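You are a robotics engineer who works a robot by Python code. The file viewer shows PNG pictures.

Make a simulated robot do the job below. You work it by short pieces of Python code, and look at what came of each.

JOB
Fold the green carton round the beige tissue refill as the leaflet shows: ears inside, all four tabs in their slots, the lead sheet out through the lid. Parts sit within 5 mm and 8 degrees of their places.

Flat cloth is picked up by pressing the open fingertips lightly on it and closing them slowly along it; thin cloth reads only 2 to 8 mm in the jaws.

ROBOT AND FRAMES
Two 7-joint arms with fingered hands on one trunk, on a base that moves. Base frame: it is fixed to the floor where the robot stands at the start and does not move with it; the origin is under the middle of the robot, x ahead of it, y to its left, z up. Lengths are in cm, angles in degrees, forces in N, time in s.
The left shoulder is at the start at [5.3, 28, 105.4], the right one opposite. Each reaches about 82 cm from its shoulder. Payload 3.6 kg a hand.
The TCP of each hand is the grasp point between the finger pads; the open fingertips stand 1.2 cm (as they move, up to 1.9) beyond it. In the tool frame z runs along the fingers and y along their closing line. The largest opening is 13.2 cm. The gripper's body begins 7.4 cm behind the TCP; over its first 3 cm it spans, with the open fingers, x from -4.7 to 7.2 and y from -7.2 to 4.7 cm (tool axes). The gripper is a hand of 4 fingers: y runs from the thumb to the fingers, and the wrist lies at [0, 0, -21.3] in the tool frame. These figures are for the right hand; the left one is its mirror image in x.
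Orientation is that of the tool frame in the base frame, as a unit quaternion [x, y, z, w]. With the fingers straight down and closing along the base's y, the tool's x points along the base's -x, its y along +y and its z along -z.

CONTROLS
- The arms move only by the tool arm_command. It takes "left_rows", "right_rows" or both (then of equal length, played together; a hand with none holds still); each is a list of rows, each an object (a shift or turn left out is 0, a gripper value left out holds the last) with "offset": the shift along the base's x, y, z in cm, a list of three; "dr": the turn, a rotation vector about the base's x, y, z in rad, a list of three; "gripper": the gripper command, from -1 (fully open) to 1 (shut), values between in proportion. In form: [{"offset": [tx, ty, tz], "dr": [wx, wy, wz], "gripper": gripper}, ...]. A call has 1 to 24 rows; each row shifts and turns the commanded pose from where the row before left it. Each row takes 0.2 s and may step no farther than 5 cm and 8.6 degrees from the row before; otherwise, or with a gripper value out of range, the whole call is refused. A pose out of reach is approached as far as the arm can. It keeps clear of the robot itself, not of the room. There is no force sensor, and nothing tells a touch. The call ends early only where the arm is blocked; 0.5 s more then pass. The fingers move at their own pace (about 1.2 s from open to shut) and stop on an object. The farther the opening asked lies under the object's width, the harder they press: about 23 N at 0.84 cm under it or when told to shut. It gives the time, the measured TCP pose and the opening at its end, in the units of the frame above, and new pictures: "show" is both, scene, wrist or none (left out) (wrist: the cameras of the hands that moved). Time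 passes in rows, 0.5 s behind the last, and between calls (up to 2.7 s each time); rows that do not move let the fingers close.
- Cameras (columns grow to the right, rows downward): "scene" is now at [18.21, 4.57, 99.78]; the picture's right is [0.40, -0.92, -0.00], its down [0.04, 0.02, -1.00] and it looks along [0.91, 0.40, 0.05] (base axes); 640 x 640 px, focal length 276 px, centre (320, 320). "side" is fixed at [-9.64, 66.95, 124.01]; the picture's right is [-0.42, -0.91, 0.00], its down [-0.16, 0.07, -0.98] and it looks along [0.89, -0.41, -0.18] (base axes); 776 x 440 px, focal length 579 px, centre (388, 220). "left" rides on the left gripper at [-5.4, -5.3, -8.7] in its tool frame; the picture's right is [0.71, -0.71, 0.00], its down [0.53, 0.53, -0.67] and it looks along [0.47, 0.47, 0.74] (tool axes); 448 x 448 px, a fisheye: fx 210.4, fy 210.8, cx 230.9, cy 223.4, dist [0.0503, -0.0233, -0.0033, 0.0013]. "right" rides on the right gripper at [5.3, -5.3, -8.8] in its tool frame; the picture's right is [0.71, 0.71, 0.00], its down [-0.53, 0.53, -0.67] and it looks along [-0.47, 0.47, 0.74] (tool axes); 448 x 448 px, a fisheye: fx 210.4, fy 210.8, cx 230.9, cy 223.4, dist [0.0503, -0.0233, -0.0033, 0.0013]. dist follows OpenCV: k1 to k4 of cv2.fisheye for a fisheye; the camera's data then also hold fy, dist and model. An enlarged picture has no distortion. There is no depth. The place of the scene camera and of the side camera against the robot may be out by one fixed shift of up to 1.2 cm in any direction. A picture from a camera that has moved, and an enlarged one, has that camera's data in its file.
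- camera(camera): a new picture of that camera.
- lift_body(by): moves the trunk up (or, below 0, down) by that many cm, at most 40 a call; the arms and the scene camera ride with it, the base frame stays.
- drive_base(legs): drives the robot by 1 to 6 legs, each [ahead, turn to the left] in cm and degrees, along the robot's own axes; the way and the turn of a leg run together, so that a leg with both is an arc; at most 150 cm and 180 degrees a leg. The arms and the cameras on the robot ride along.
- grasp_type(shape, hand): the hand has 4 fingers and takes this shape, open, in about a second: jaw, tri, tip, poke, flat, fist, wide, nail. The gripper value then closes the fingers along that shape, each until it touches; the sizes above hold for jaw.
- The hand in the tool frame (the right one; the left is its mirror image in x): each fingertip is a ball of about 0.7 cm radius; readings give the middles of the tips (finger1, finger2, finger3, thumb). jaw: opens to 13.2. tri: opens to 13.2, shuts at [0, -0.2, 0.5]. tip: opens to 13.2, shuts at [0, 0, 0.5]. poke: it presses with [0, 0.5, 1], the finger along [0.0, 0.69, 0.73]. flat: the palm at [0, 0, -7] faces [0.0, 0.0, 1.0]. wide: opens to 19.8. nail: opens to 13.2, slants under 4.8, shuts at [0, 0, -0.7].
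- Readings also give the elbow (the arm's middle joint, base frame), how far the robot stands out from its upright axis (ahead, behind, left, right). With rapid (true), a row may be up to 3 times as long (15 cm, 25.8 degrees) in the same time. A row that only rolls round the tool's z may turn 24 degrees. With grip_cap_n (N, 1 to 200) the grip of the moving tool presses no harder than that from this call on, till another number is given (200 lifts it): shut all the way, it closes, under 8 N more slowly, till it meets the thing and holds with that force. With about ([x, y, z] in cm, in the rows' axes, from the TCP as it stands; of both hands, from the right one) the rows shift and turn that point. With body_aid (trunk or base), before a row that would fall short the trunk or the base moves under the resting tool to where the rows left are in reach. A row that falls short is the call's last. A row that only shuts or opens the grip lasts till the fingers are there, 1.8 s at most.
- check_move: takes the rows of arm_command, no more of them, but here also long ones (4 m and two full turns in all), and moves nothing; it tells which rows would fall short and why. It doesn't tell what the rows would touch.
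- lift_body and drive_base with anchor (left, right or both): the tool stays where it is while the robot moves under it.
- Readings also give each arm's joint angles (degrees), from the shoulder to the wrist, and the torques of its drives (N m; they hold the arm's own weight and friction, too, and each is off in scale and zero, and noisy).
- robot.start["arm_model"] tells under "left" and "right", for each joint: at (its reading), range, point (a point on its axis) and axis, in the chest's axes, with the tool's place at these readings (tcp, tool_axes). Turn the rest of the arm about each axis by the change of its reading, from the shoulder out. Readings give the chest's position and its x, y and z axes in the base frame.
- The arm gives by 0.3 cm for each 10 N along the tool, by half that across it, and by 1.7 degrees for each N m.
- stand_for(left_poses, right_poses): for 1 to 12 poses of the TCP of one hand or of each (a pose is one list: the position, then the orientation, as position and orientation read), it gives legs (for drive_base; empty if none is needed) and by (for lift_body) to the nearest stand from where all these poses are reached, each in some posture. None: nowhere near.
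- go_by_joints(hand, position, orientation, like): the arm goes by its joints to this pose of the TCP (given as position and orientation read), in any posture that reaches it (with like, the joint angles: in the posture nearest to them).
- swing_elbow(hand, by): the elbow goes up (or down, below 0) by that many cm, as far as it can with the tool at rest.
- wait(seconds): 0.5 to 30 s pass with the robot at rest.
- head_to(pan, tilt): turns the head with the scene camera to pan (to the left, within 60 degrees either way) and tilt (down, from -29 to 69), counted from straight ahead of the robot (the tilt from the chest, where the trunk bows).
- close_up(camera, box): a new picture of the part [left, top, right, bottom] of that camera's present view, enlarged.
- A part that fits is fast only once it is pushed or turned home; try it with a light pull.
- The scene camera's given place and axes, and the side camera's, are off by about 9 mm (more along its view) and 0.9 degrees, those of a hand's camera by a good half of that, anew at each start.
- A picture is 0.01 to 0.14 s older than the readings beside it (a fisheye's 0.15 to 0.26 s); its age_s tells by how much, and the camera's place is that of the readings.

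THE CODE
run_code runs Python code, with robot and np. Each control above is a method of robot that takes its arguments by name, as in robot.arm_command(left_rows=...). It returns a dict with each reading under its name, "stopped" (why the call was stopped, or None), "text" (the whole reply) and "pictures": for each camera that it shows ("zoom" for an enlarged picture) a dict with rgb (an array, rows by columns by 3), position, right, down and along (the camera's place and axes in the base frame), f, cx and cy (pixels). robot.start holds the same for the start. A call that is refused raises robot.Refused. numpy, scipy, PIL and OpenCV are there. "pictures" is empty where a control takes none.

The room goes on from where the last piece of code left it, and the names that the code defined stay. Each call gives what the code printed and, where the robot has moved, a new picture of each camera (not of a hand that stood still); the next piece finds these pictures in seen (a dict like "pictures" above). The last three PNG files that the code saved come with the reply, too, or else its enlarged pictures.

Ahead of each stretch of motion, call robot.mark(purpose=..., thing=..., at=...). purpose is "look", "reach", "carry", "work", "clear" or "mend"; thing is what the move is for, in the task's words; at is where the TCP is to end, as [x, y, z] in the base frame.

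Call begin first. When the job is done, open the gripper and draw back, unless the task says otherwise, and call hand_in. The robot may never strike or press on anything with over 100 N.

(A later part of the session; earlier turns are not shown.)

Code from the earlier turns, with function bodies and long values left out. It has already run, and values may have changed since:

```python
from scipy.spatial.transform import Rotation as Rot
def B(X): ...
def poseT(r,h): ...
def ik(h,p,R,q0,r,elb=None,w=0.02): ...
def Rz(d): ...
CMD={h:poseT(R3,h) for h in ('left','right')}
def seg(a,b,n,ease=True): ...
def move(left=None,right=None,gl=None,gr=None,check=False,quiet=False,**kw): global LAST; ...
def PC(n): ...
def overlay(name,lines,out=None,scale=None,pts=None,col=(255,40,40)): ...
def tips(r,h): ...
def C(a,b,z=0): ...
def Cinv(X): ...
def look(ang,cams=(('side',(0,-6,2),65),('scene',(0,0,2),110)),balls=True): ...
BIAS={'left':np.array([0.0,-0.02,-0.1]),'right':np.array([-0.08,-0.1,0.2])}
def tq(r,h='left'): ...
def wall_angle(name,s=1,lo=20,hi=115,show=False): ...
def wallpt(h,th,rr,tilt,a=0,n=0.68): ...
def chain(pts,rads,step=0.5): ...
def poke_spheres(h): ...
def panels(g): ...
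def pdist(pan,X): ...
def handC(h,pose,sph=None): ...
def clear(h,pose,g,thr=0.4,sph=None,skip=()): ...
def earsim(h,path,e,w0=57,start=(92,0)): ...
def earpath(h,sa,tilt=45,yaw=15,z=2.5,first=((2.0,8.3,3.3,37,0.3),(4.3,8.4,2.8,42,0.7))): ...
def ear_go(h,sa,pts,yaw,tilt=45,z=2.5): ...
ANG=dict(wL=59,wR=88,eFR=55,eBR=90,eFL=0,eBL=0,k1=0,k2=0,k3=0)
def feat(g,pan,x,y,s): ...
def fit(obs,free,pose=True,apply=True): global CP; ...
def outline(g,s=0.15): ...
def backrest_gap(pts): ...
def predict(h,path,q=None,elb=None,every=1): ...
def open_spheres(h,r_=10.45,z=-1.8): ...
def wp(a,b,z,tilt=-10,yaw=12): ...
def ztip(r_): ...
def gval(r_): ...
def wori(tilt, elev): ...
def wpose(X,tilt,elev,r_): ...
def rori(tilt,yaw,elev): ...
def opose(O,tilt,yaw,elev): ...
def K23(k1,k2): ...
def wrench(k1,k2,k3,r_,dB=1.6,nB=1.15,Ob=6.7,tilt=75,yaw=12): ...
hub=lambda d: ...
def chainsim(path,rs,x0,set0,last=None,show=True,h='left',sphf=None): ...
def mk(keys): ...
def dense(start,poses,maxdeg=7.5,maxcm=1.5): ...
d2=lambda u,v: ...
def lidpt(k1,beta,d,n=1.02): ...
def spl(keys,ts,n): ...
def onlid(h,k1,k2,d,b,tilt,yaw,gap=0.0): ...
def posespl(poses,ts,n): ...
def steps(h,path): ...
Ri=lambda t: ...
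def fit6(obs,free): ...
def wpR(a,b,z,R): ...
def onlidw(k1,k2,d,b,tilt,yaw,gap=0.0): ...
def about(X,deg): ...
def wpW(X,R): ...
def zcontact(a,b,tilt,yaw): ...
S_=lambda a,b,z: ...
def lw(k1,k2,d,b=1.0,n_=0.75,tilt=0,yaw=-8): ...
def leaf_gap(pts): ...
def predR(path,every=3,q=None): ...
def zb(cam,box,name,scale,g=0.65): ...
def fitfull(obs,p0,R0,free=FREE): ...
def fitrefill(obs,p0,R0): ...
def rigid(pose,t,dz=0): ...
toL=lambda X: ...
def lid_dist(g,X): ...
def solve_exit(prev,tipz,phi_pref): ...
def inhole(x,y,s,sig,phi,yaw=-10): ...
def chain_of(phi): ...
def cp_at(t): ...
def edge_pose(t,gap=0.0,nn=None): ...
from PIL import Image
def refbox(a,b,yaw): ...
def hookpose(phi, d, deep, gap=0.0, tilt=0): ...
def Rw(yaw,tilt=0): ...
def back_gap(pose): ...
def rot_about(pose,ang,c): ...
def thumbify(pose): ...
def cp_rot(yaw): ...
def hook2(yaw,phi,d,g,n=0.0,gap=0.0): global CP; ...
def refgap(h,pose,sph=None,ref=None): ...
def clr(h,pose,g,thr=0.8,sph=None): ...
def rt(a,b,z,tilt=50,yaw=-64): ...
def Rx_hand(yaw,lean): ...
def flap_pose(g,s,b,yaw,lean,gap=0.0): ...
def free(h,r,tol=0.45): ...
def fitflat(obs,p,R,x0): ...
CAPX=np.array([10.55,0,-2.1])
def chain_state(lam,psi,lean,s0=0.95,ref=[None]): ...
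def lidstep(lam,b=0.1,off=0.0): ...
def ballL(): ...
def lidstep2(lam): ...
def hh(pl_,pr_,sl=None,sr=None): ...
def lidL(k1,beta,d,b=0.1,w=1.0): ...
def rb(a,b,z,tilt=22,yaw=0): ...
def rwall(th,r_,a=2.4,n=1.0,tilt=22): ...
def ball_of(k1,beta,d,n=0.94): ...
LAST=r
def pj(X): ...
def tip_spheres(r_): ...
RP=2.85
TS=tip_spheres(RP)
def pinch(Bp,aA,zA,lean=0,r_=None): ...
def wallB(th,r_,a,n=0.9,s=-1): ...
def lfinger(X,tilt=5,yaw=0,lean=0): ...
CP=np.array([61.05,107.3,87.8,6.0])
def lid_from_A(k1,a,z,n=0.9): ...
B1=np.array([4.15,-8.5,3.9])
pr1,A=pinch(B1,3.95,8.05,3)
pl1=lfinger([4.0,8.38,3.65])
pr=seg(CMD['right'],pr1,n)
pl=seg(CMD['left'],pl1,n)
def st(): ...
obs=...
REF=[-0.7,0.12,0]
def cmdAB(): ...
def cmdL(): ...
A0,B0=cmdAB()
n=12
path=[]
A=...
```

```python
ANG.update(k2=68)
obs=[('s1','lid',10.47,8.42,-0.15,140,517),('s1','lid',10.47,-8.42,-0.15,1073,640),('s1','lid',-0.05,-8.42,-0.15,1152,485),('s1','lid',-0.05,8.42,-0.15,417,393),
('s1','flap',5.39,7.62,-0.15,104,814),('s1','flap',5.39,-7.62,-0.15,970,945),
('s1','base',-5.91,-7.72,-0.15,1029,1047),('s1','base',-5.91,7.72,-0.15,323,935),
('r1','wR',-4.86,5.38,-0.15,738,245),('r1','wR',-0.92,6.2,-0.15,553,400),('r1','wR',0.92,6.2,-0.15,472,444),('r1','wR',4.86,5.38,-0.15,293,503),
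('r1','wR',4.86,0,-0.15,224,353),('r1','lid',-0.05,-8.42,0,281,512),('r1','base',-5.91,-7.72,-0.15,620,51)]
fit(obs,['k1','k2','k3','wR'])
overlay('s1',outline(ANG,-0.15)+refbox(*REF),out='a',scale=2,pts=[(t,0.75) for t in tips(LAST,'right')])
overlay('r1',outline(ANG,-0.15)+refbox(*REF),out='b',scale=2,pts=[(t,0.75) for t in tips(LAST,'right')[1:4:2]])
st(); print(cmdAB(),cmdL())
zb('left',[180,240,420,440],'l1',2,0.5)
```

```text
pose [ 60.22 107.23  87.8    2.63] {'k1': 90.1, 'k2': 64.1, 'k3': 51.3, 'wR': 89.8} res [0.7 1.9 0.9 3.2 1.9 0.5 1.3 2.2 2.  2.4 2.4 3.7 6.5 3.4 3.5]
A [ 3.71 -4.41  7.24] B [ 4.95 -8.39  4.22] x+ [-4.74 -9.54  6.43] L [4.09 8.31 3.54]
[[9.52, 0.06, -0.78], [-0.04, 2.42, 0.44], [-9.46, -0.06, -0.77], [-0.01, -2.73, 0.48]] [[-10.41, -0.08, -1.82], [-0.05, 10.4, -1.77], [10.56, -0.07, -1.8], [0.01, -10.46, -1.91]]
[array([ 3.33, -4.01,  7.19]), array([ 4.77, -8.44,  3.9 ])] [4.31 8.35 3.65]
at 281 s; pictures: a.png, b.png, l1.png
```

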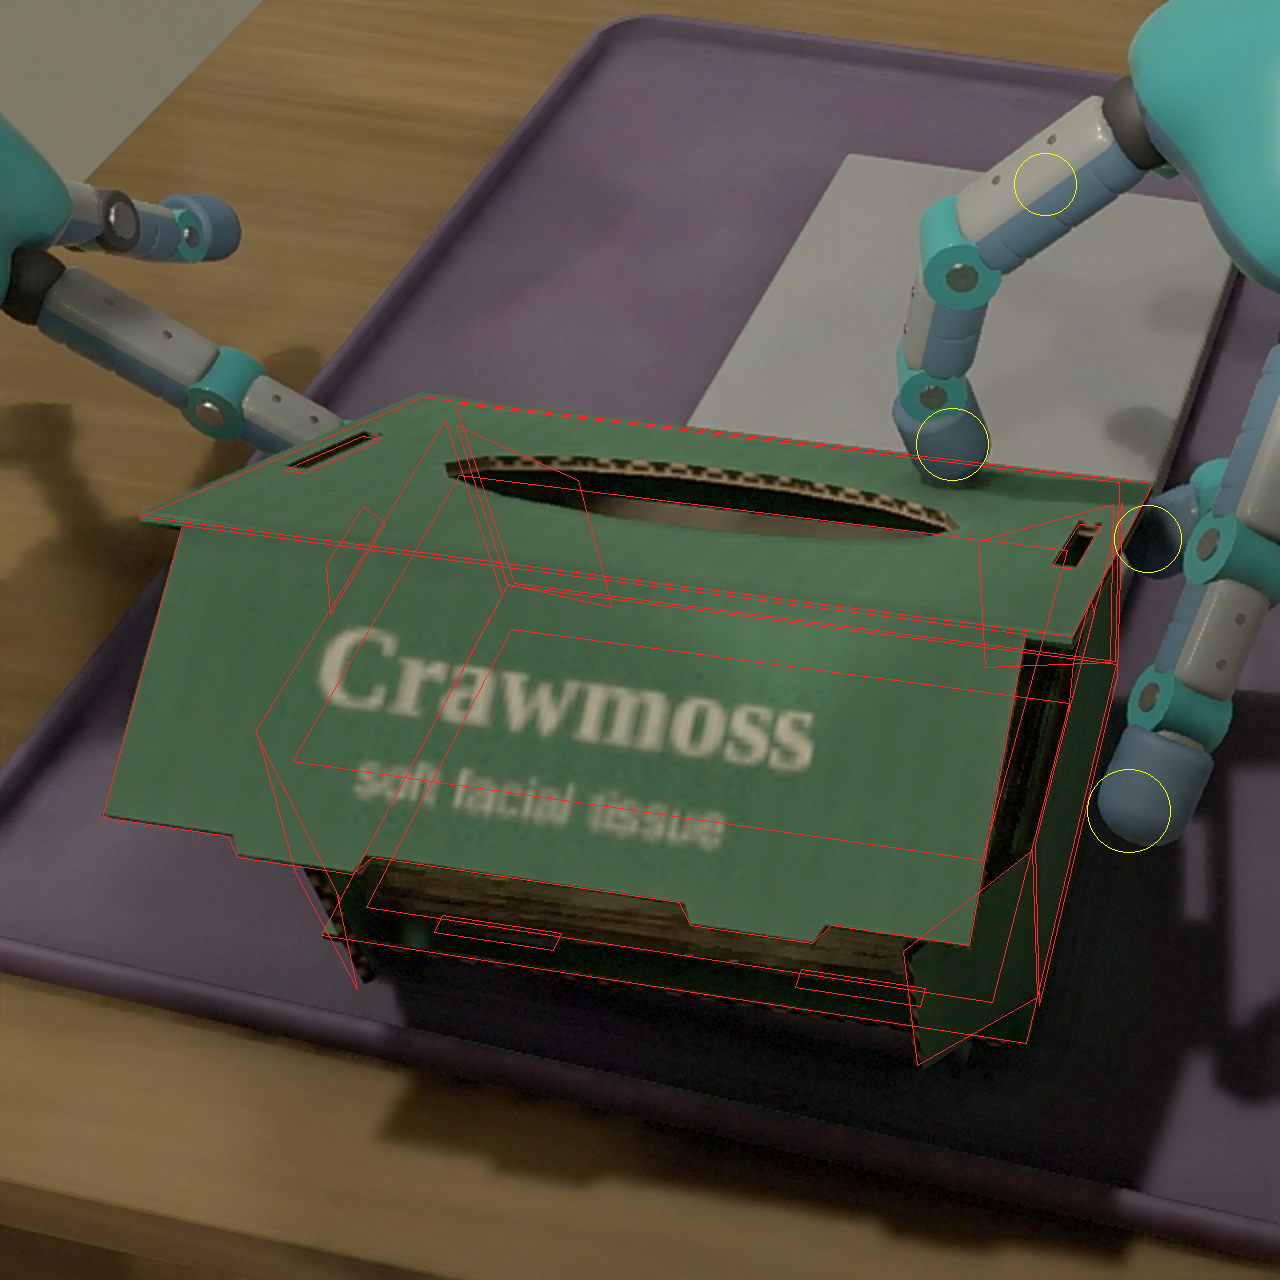

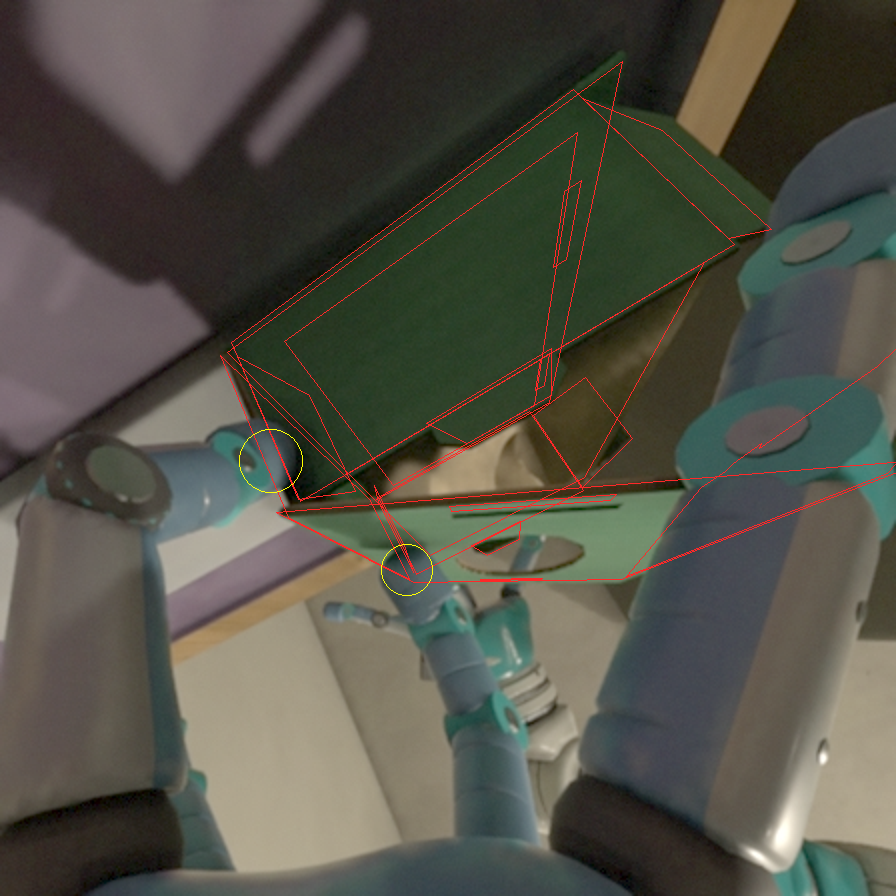

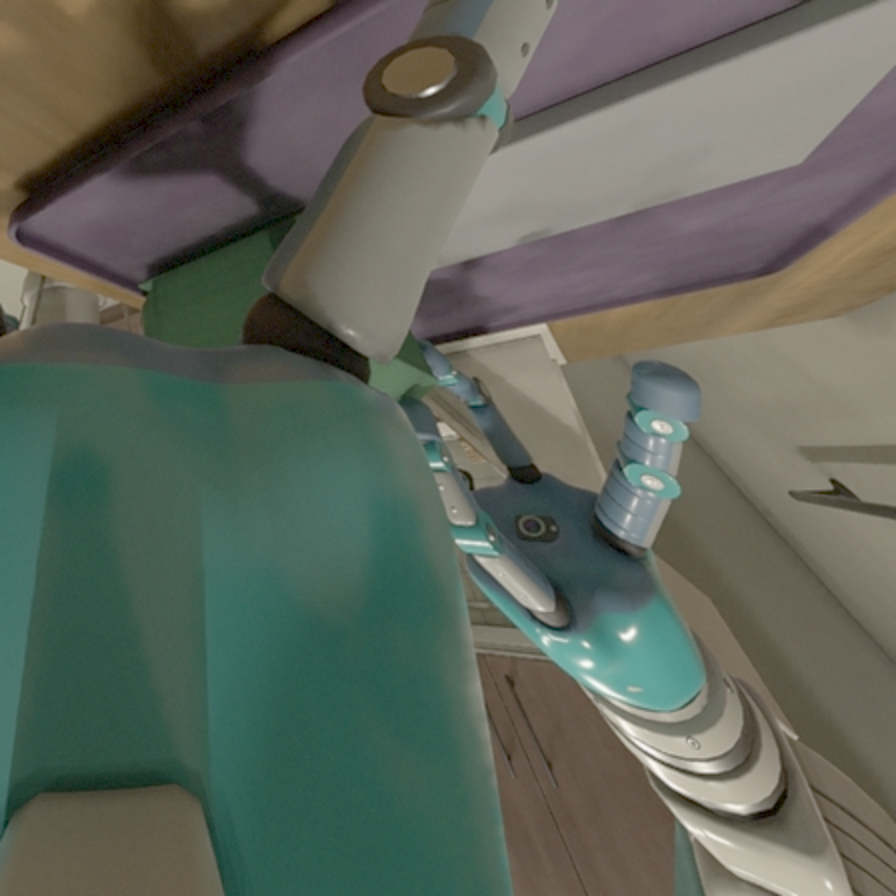

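```python
def AB():
    t=[Cinv(x) for x in tips(LAST,'right')]; return t[1],t[3]
def adj(dA,dB,roll=0,base=None):
    """dA=(da,dz) of the lid finger, dB=(da,db,dz) of the thumb; returns new commanded pose and the predicted true pose"""
    A,Bp=AB(); L=np.linalg.norm(A-Bp); B2=Bp+dB; A2=A+[dA[0],0,dA[1]]
    A2[1]=B2[1]+np.sqrt(L*L-(A2[0]-B2[0])**2-(A2[2]-B2[2])**2)
    y0=(A-Bp)/L; y1=(A2-B2)/L; ax=np.cross(y0,y1); s=np.linalg.norm(ax)
    Q=Rot.from_rotvec(y1*np.radians(roll)).as_matrix()@(Rot.from_rotvec(ax/s*np.arcsin(s)).as_matrix() if s>1e-9 else np.eye(3))
    Qt=Rz(CP[3])@Q@Rz(-CP[3]); p,R=poseT(LAST,'right')
    p2=C(*B2)+Qt@(p-C(*Bp)); R2=Qt@R
    pc,Rc=CMD['right']
    return (pc+p2-p,Qt@Rc),(p2-BIAS['right'],R2),A2
for dA,dB,be in [((-0.35,-0.35),(-0.85,0,-0.15),13),((-0.55,-0.85),(-0.9,0,-0.3),0)]:
  for roll in (0,-5,-10,5):
    pc,pt,A2=adj(dA,np.array(dB),roll); g=dict(ANG); g.update(k2=90-be,eBL=90,eBR=90)
    q,e,ea,pts=ik('right',pc[0],pc[1],np.array(LAST['right_joint angles']),LAST)
    print(be,roll,A2.round(2),clr('right',pt,g,0.9,TS),'x+',Cinv(pt[0]+BIAS['right']+pt[1]@[9.52,0,-0.8]).round(1),q.round(0),round(e,2))
```

```text
13 0 [ 3.36 -4.15  6.89] {'th-wR': -0.02, 'th-eBR': 0.26, 'th-back': 0.48, 'fx+-lid': -0.38, 'f2-lid': 0.33, 'th-lid': 0.59, 'fx+-flap': 0.16} x+ [-5.5 -8.6  6.8] [  84.    5. -121.   52.  -20.   33.  100.] 0.0
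13 -5 [ 3.36 -4.15  6.89] {'fx+-wR': 0.3, 'th-wR': -0.02, 'fx+-eFR': 0.42, 'th-eBR': 0.26, 'th-back': 0.48, 'fx+-lid': -0.4, 'f2-lid': 0.33, 'th-lid': 0.6, 'fx+-flap': 0.05} x+ [-5.7 -8.2  6.1] [  87.    6. -123.   60.  -19.   23.  102.] 0.0
13 -10 [ 3.36 -4.15  6.89] {'fx+-wR': -0.12, 'th-wR': -0.02, 'fx+-eFR': -0.2, 'th-eBR': 0.26, 'th-back': 0.48, 'fx+-lid': -0.4, 'f2-lid': 0.33, 'th-lid': 0.61, 'fx+-flap': 0.23} x+ [-5.8 -7.7  5.4] [  89.    7. -126.   66.  -17.   13.  102.] 0.0
13 5 [ 3.36 -4.15  6.89] {'th-wR': -0.02, 'th-eBR': 0.25, 'th-back': 0.48, 'fx+-lid': -0.25, 'f2-lid': 0.34, 'th-lid': 0.58, 'fx+-flap': 0.53} x+ [-5.3 -9.   7.5] [  81.    2. -119.   42.  -20.   45.   97.] 0.0
0 0 [ 3.16 -3.96  6.39] {'fx+-wR': 0.64, 'th-wR': -0.01, 'fx+-eFR': 0.78, 'th-eBR': 0.28, 'th-back': 0.51, 'fx+-lid': 0.05, 'f2-lid': 0.28, 'th-lid': 0.51, 'fx+-flap': 0.47} x+ [-5.6 -8.6  6.3] [  87.    2. -124.   52.  -21.   33.  104.] 0.0
0 -5 [ 3.16 -3.96  6.39] {'fx+-wR': 0.12, 'th-wR': -0.01, 'fx+-eFR': 0.18, 'th-eBR': 0.29, 'th-back': 0.52, 'fx+-lid': -0.43, 'f2-lid': 0.27, 'th-lid': 0.51, 'fx+-flap': -0.17} x+ [-5.8 -8.2  5.6] [  90.    3. -128.   60.  -20.   23.  106.] 0.0
0 -10 [ 3.16 -3.96  6.39] {'fx+-wR': -0.26, 'th-wR': -0.01, 'fx+-eFR': -0.27, 'th-eBR': 0.29, 'th-back': 0.52, 'fx+-lid': -0.76, 'f2-lid': 0.27, 'th-lid': 0.52, 'fx+-flap': -0.68} x+ [-5.9 -7.8  4.9] [  93.    2. -131.   66.  -16.   13.  106.] 0.0
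0 5 [ 3.16 -3.96  6.39] {'th-wR': -0.01, 'th-eBR': 0.28, 'th-back': 0.51, 'fx+-lid': 0.79, 'f2-lid': 0.28, 'th-lid': 0.51} x+ [-5.4 -8.9  7.1] [  84.   -1. -122.   42.  -22.   44.  101.] 0.0
at 281 s; pictures: none, as the robot has not moved
```

```python
for dA,dB,be in [((-0.13,-0.12),(-0.25,0,-0.3),22),((-0.27,-0.23),(-0.5,0,-0.6),18),((-0.4,-0.35),(-0.7,0,-0.9),13),((-0.65,-0.85),(-0.75,0,-1.1),0)]:
  for roll in (0,4,8):
    pc,pt,A2=adj(dA,np.array(dB),roll); g=dict(ANG); g.update(k2=90-be,eBL=90,eBR=90)
    q,e,ea,pts=ik('right',pc[0],pc[1],np.array(LAST['right_joint angles']),LAST)
    print(be,roll,A2.round(2),{k:v for k,v in clr('right',pt,g,0.9,TS).items() if 'th-' not in k or 'lid' in k},'x+',Cinv(pt[0]+BIAS['right']+pt[1]@[9.52,0,-0.8]).round(1),q.round(0),round(e,2),round(leaf_gap(pts),1))
```

```text
22 0 [ 3.58 -4.51  7.12] {'f2-lid': 0.27, 'th-lid': 0.63} x+ [-4.9 -9.6  6.3] [  80.    7. -115.   50.  -21.   36.   89.] 0.0 15.2
22 4 [ 3.58 -4.51  7.12] {'f2-lid': 0.27, 'th-lid': 0.63} x+ [-4.7 -9.9  6.8] [  78.    4. -114.   42.  -20.   45.   88.] 0.0 15.5
22 8 [ 3.58 -4.51  7.12] {'f2-lid': 0.28, 'th-lid': 0.62} x+ [ -4.5 -10.3   7.3] [  76.   -1. -114.   29.  -19.   55.   85.] 0.0 16.4
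18 0 [ 3.44 -4.65  7.01] {'f2-lid': 0.32} x+ [-5.2 -9.6  6.1] [  77.    8. -113.   50.  -20.   36.   87.] 0.0 14.1
18 4 [ 3.44 -4.65  7.01] {'f2-lid': 0.32} x+ [ -4.9 -10.    6.6] [  76.    5. -112.   41.  -19.   45.   85.] 0.0 14.6
18 8 [ 3.44 -4.65  7.01] {'f2-lid': 0.32} x+ [ -4.7 -10.3   7.1] [  74.   -1. -113.   28.  -18.   56.   83.] 0.0 15.6
13 0 [ 3.31 -4.8   6.89] {'f2-lid': 0.4} x+ [-5.3 -9.6  5.9] [  75.    9. -110.   49.  -19.   37.   84.] 0.0 13.2
13 4 [ 3.31 -4.8   6.89] {'f2-lid': 0.4} x+ [ -5.1 -10.1   6.4] [  74.    5. -111.   40.  -18.   46.   82.] 0.0 13.8
13 8 [ 3.31 -4.8   6.89] {'f2-lid': 0.4} x+ [ -4.9 -10.5   6.9] [  73.   -1. -111.   27.  -17.   58.   80.] 0.0 14.9
0 0 [ 3.06 -4.58  6.39] {'fx+-lid': 0.37, 'f2-lid': 0.37} x+ [-5.4 -9.7  5.5] [  78.    7. -114.   50.  -21.   35.   87.] 0.0 14.6
0 4 [ 3.06 -4.58  6.39] {'fx+-lid': 0.82, 'f2-lid': 0.37} x+ [ -5.2 -10.    6. ] [  77.    4. -114.   42.  -20.   44.   86.] 0.0 15.1
0 8 [ 3.06 -4.58  6.39] {'f2-lid': 0.37} x+ [ -5.  -10.4   6.5] [  75.   -1. -114.   30.  -19.   55.   84.] 0.0 16.0
at 281 s; pictures: none, as the robot has not moved
```

```python
pc,pt,A2=adj((-0.38,-0.33),np.array([-0.75,0,-0.85]),2)
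robot.mark(purpose='work',thing='lid of the carton (fold down over the side tabs)',at=list(B(pc[0])))
r=move(None,seg(CMD['right'],pc,7)); st()
zb('scene',[160,235,350,355],'s1',2,0.65); zb('right',[110,70,400,330],'r1',2,0.55)
```

```text
t 283.2 stopped None chest z 134.65
left [ 63.1  126.08  88.44] err [-0.33 -0.18  0.12] [-0.05 -0.09 -0.35] w 19.68 elbow [ 45.36 139.77 129.65] j [65.8, 54.0, -104.6, 81.5, -87.7, 42.8, 42.1]
right [ 64.39 100.65  93.29] err [ 0.33 -0.14  0.35] [ 0.13 -0.06 -0.29] w 4.09 elbow [ 52.48  69.69 126.05] j [75.6, 8.0, -110.6, 46.6, -18.6, 40.9, 84.7]
A [ 3.25 -4.29  7.01] B [ 4.23 -8.29  3.44] x+ [-5.2  -9.68  6.24] L [4.07 8.31 3.55]
[[9.52, 0.06, -0.78], [-0.02, 2.9, 0.63], [-9.46, -0.06, -0.77], [0.01, -2.55, 0.43]] [[-10.41, -0.08, -1.82], [-0.05, 10.4, -1.77], [10.56, -0.07, -1.8], [0.01, -10.46, -1.91]]
at 283 s; pictures: scene, right, side, s1.png, r1.png
```

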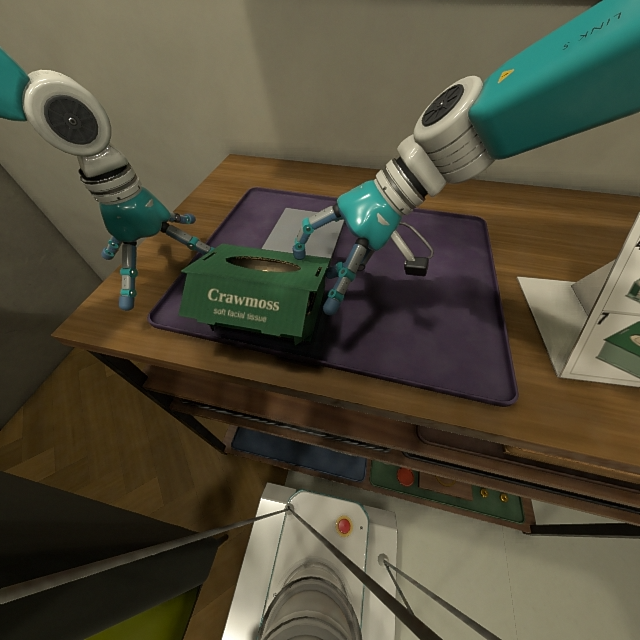

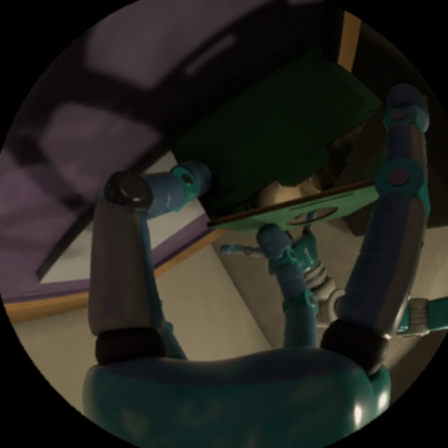

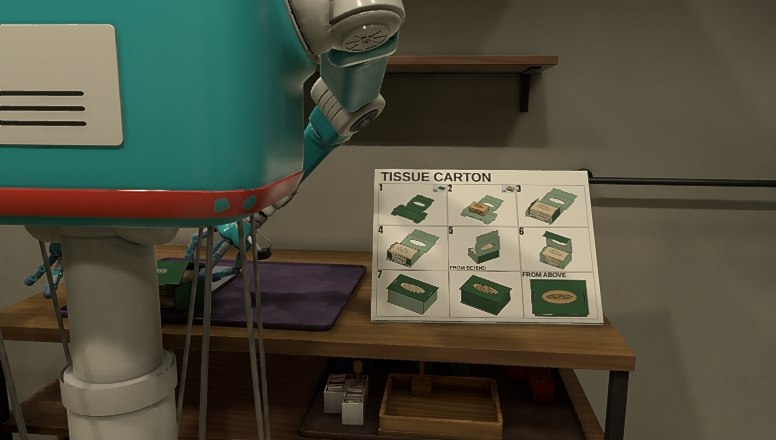

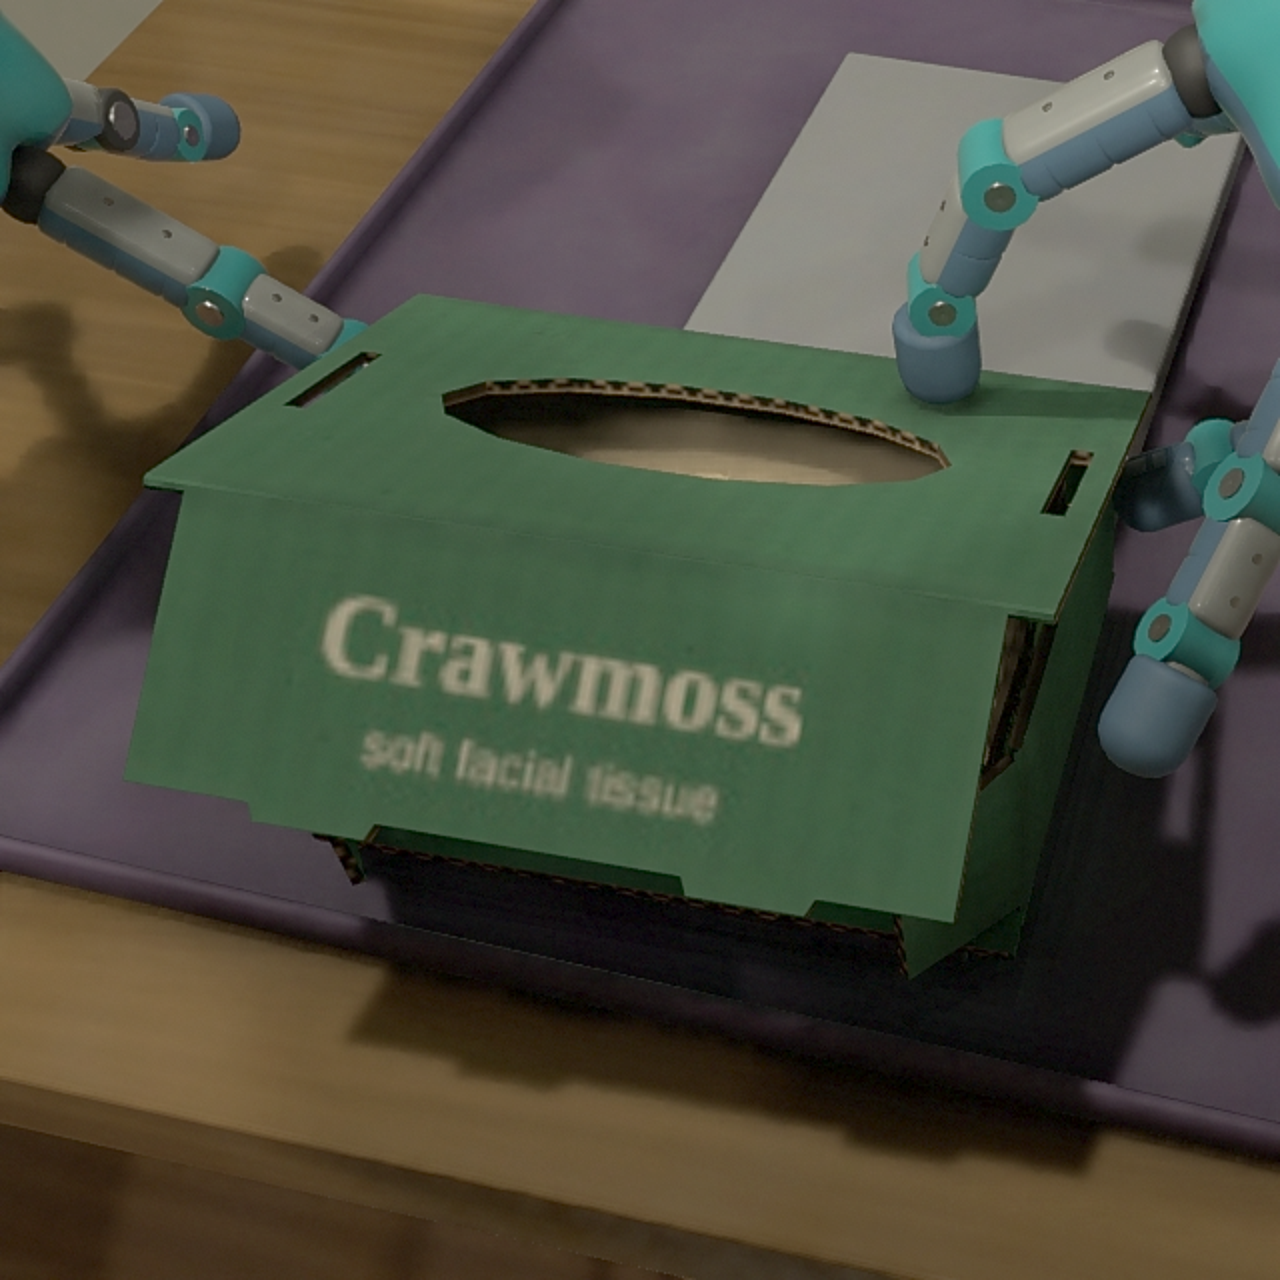

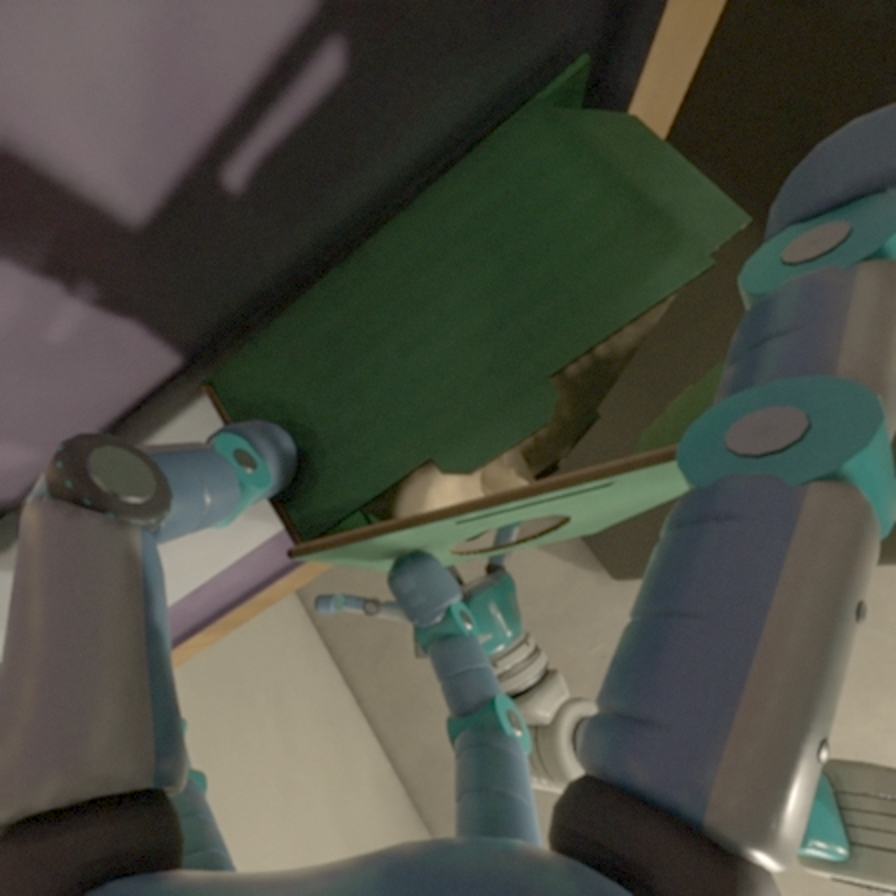

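```python
ANG.update(k2=70)
obs=[('s1','lid',10.47,8.42,-0.15,144,476),('s1','lid',10.47,-8.42,-0.15,1055,615),('s1','lid',-0.05,-8.42,-0.15,1148,393),('s1','lid',-0.05,8.42,-0.15,416,294),
('s1','flap',5.39,7.62,-0.15,125,779),('s1','flap',5.39,-7.62,-0.15,953,922),
('s1','base',-5.91,-7.72,-0.15,1016,957),('s1','wR',-4.86,5.38,-0.15,1019,752),
('r1','wR',-4.86,5.38,-0.15,714,263),('r1','wR',-0.92,6.2,-0.15,552,420),('r1','wR',0.92,6.2,-0.15,472,472),('r1','wR',4.86,5.38,-0.15,302,540),
('r1','wR',4.86,0,-0.15,203,383),('r1','lid',-0.05,-8.42,0,289,553),('r1','base',-5.91,-7.72,-0.15,585,54)]
fit(obs,['k1','k2','k3','wR'])
overlay('s1',outline(ANG,-0.15)+refbox(*REF),out='a',scale=2,pts=[(t,0.75) for t in tips(LAST,'right')])
overlay('r1',outline(ANG,-0.15)+refbox(*REF),out='b',scale=2,pts=[(t,0.75) for t in tips(LAST,'right')[1:4:2]])
st(); print(cmdAB(),cmdL())
zb('scene',[150,215,257,322],'s2',2,0.6)
```

```text
pose [ 60.05 107.29  87.8    1.5 ] {'k1': 90.3, 'k2': 70.2, 'k3': 52.4, 'wR': 89.3} res [0.5 1.5 1.8 3.6 1.  0.3 1.  3.1 0.9 1.8 1.5 3.  5.5 0.5 4.8]
A [ 3.51 -4.29  7.01] B [ 4.56 -8.28  3.44] x+ [-4.84 -9.85  6.24] L [4.08 8.32 3.55]
[[9.52, 0.06, -0.78], [-0.02, 2.9, 0.63], [-9.46, -0.06, -0.77], [0.01, -2.55, 0.43]] [[-10.41, -0.08, -1.82], [-0.05, 10.4, -1.77], [10.56, -0.07, -1.8], [0.01, -10.46, -1.91]]
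[array([ 3.24, -4.39,  6.92]), array([ 4.35, -8.42,  3.04])] [4.32 8.36 3.65]
at 283 s; pictures: a.png, b.png, s2.png
```

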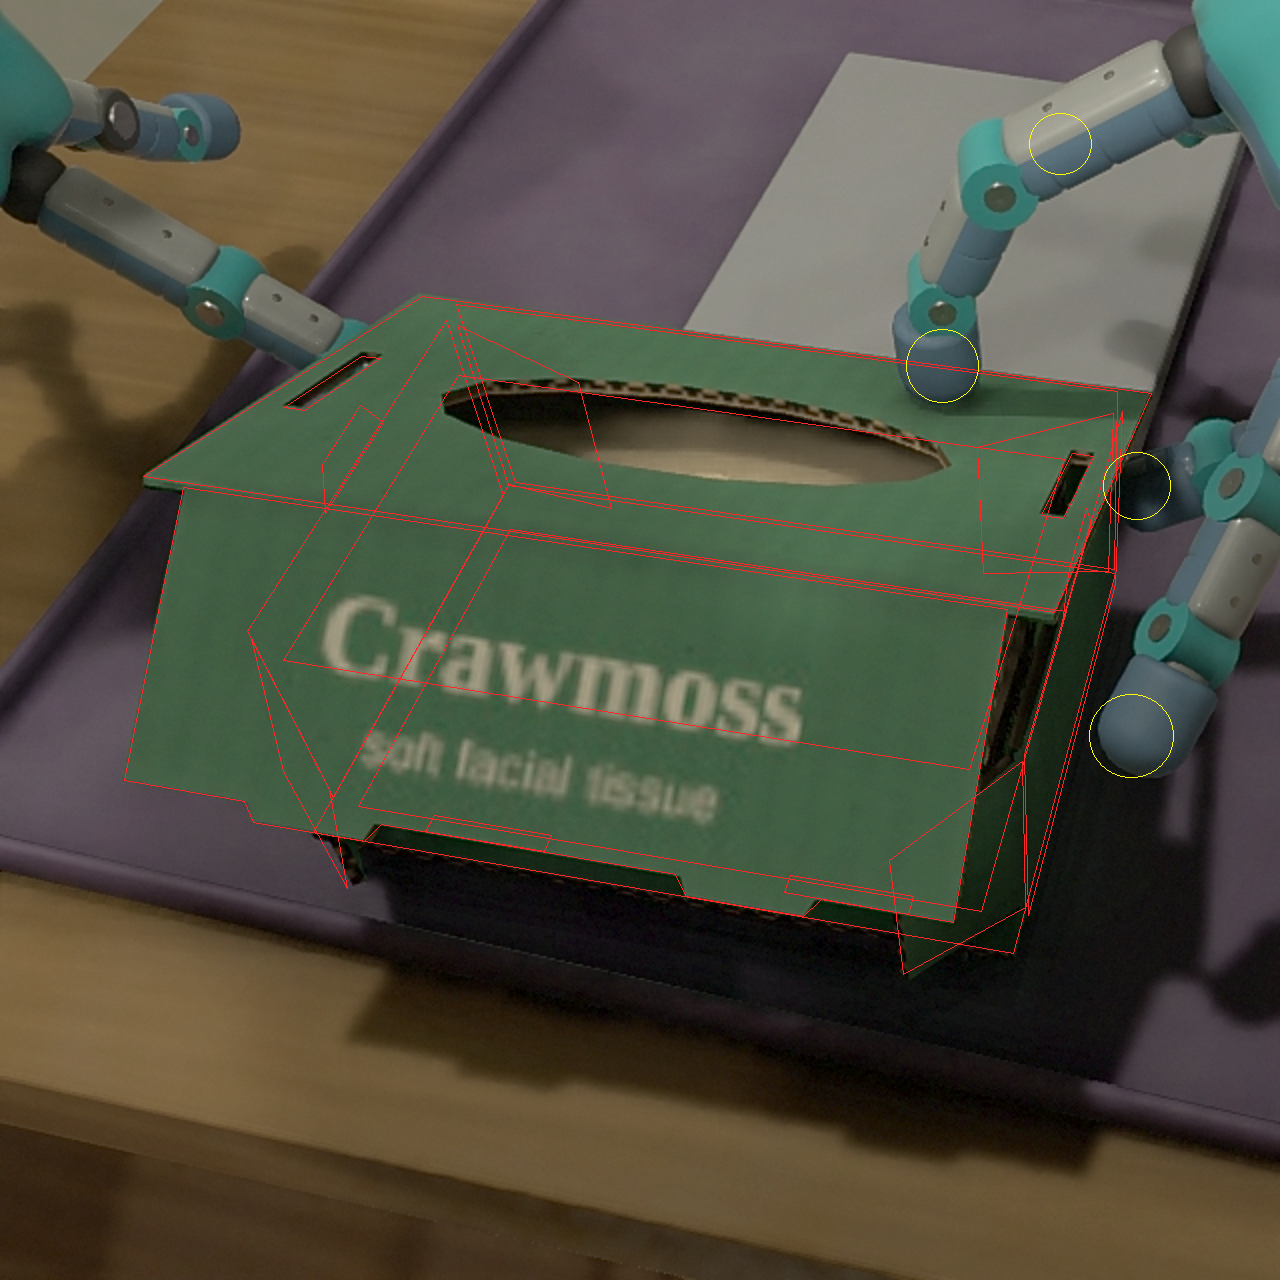

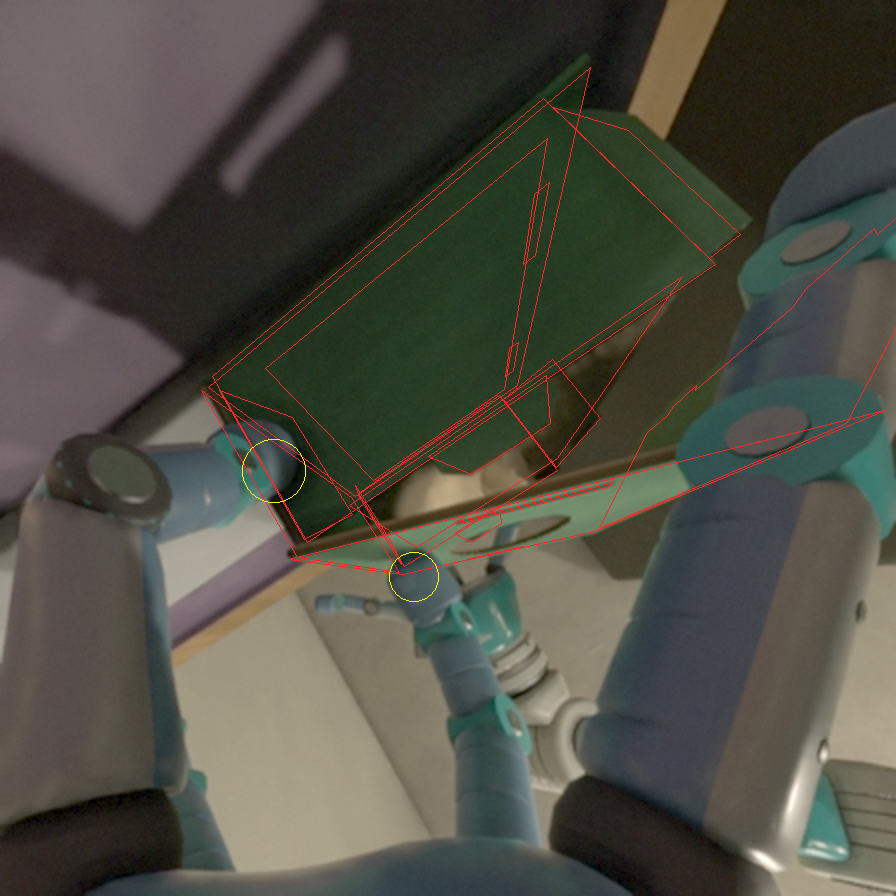

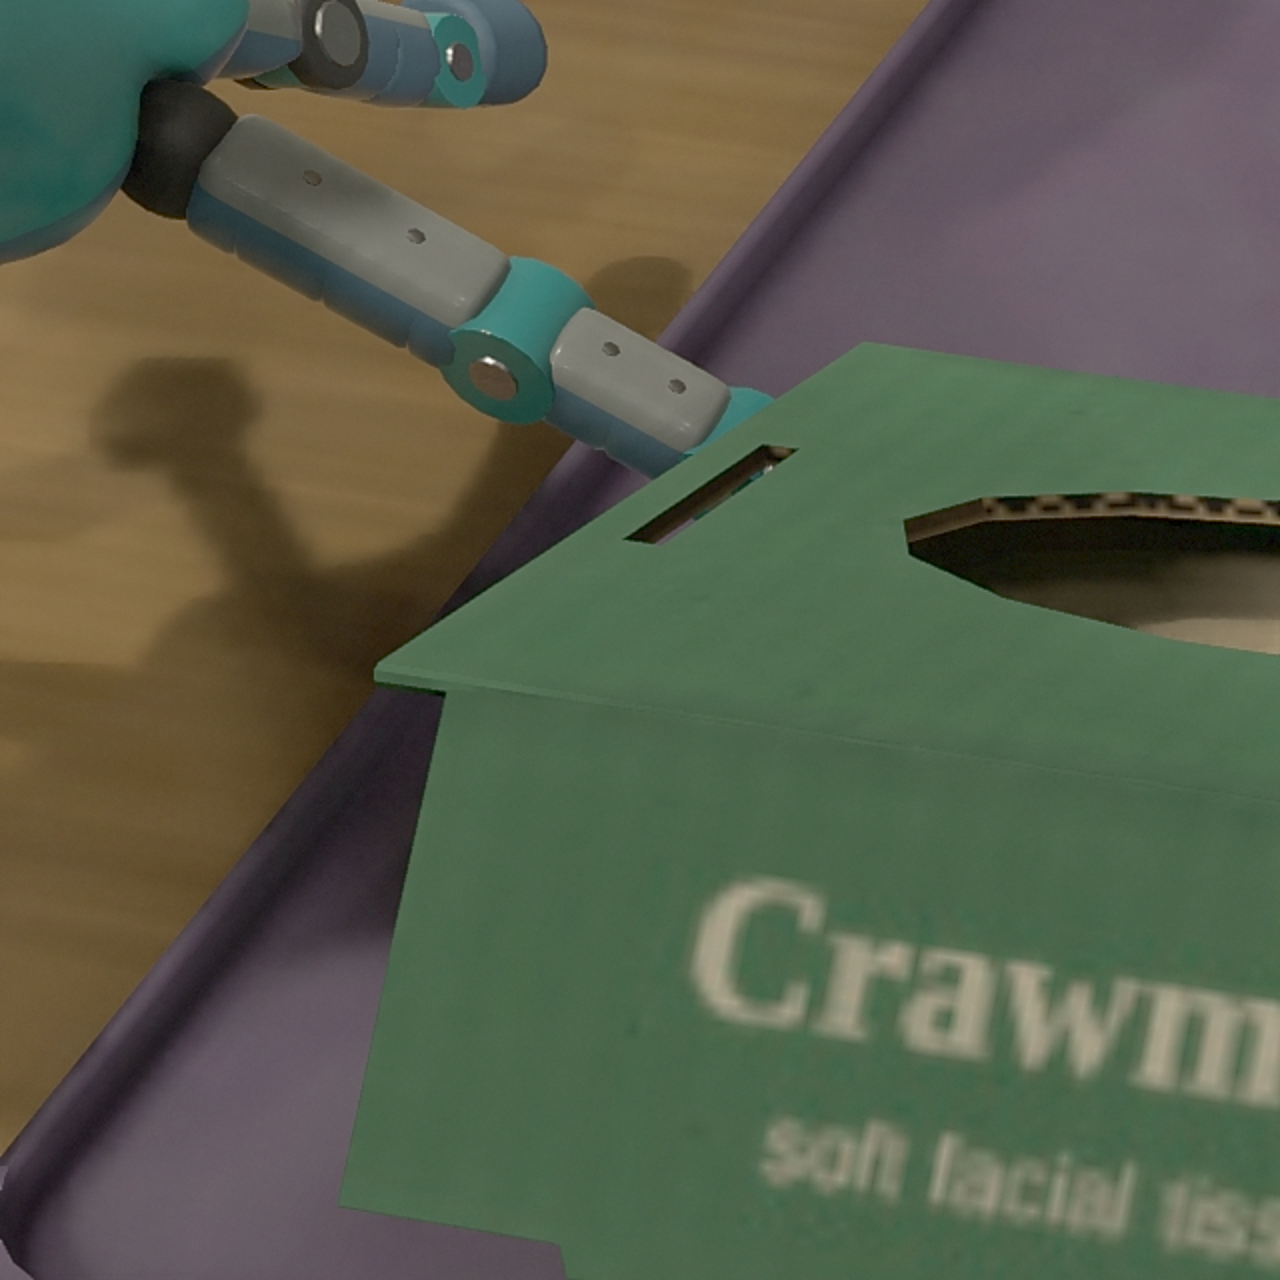

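```python
pc,pt,A2=adj((-0.15,-0.36),np.array([-0.05,0,0]),0)
robot.mark(purpose='work',thing='lid of the carton (slots onto the side tabs)',at=list(B(pc[0])))
r=move(None,seg(CMD['right'],pc,5)); st()
def look():
    zb('scene',[160,235,350,355],'s1',2,0.65); zb('right',[170,140,330,300],'r1',2,0.55)
    zb('scene',[150,215,257,322],'s2',2,0.6); zb('scene',[255,230,362,337],'s3',2,0.6)
    a=Image.open('s2.png').crop((480,300,1000,820)); b=Image.open('s3.png').crop((500,250,1020,770))
    im=Image.new('RGB',(1600,800)); im.paste(a.resize((800,800),Image.BICUBIC),(0,0)); im.paste(b.resize((800,800),Image.BICUBIC),(800,0)); im.save('slots.png')
    Image.open('s1.png').save('s1.png'); Image.open('r1.png').save('r1.png')
look()
```

```text
t 284.8 stopped None chest z 134.65
left [ 63.1  126.08  88.41] err [-0.33 -0.18  0.09] [-0.2  -0.14 -0.44] w 19.68 elbow [ 45.36 139.77 129.65] j [65.7, 54.1, -104.6, 81.5, -87.6, 42.7, 41.9]
right [ 64.11 100.75  93.18] err [ 0.16 -0.19  0.38] [ 0.28  0.29 -0.08] w 4.03 elbow [ 52.85  71.01 127.39] j [78.7, 6.5, -114.5, 47.7, -20.0, 39.4, 89.7]
A [ 3.23 -4.31  6.61] B [ 4.34 -8.32  3.46] x+ [-5.11 -9.74  6.21] L [4.06 8.33 3.55]
[[9.52, 0.06, -0.78], [0.0, 2.67, 0.54], [-9.46, -0.06, -0.77], [0.01, -2.55, 0.43]] [[-10.41, -0.08, -1.82], [-0.05, 10.4, -1.77], [10.56, -0.07, -1.8], [0.01, -10.46, -1.91]]
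at 285 s; pictures: scene, right, side, slots.png, s1.png, r1.png
```

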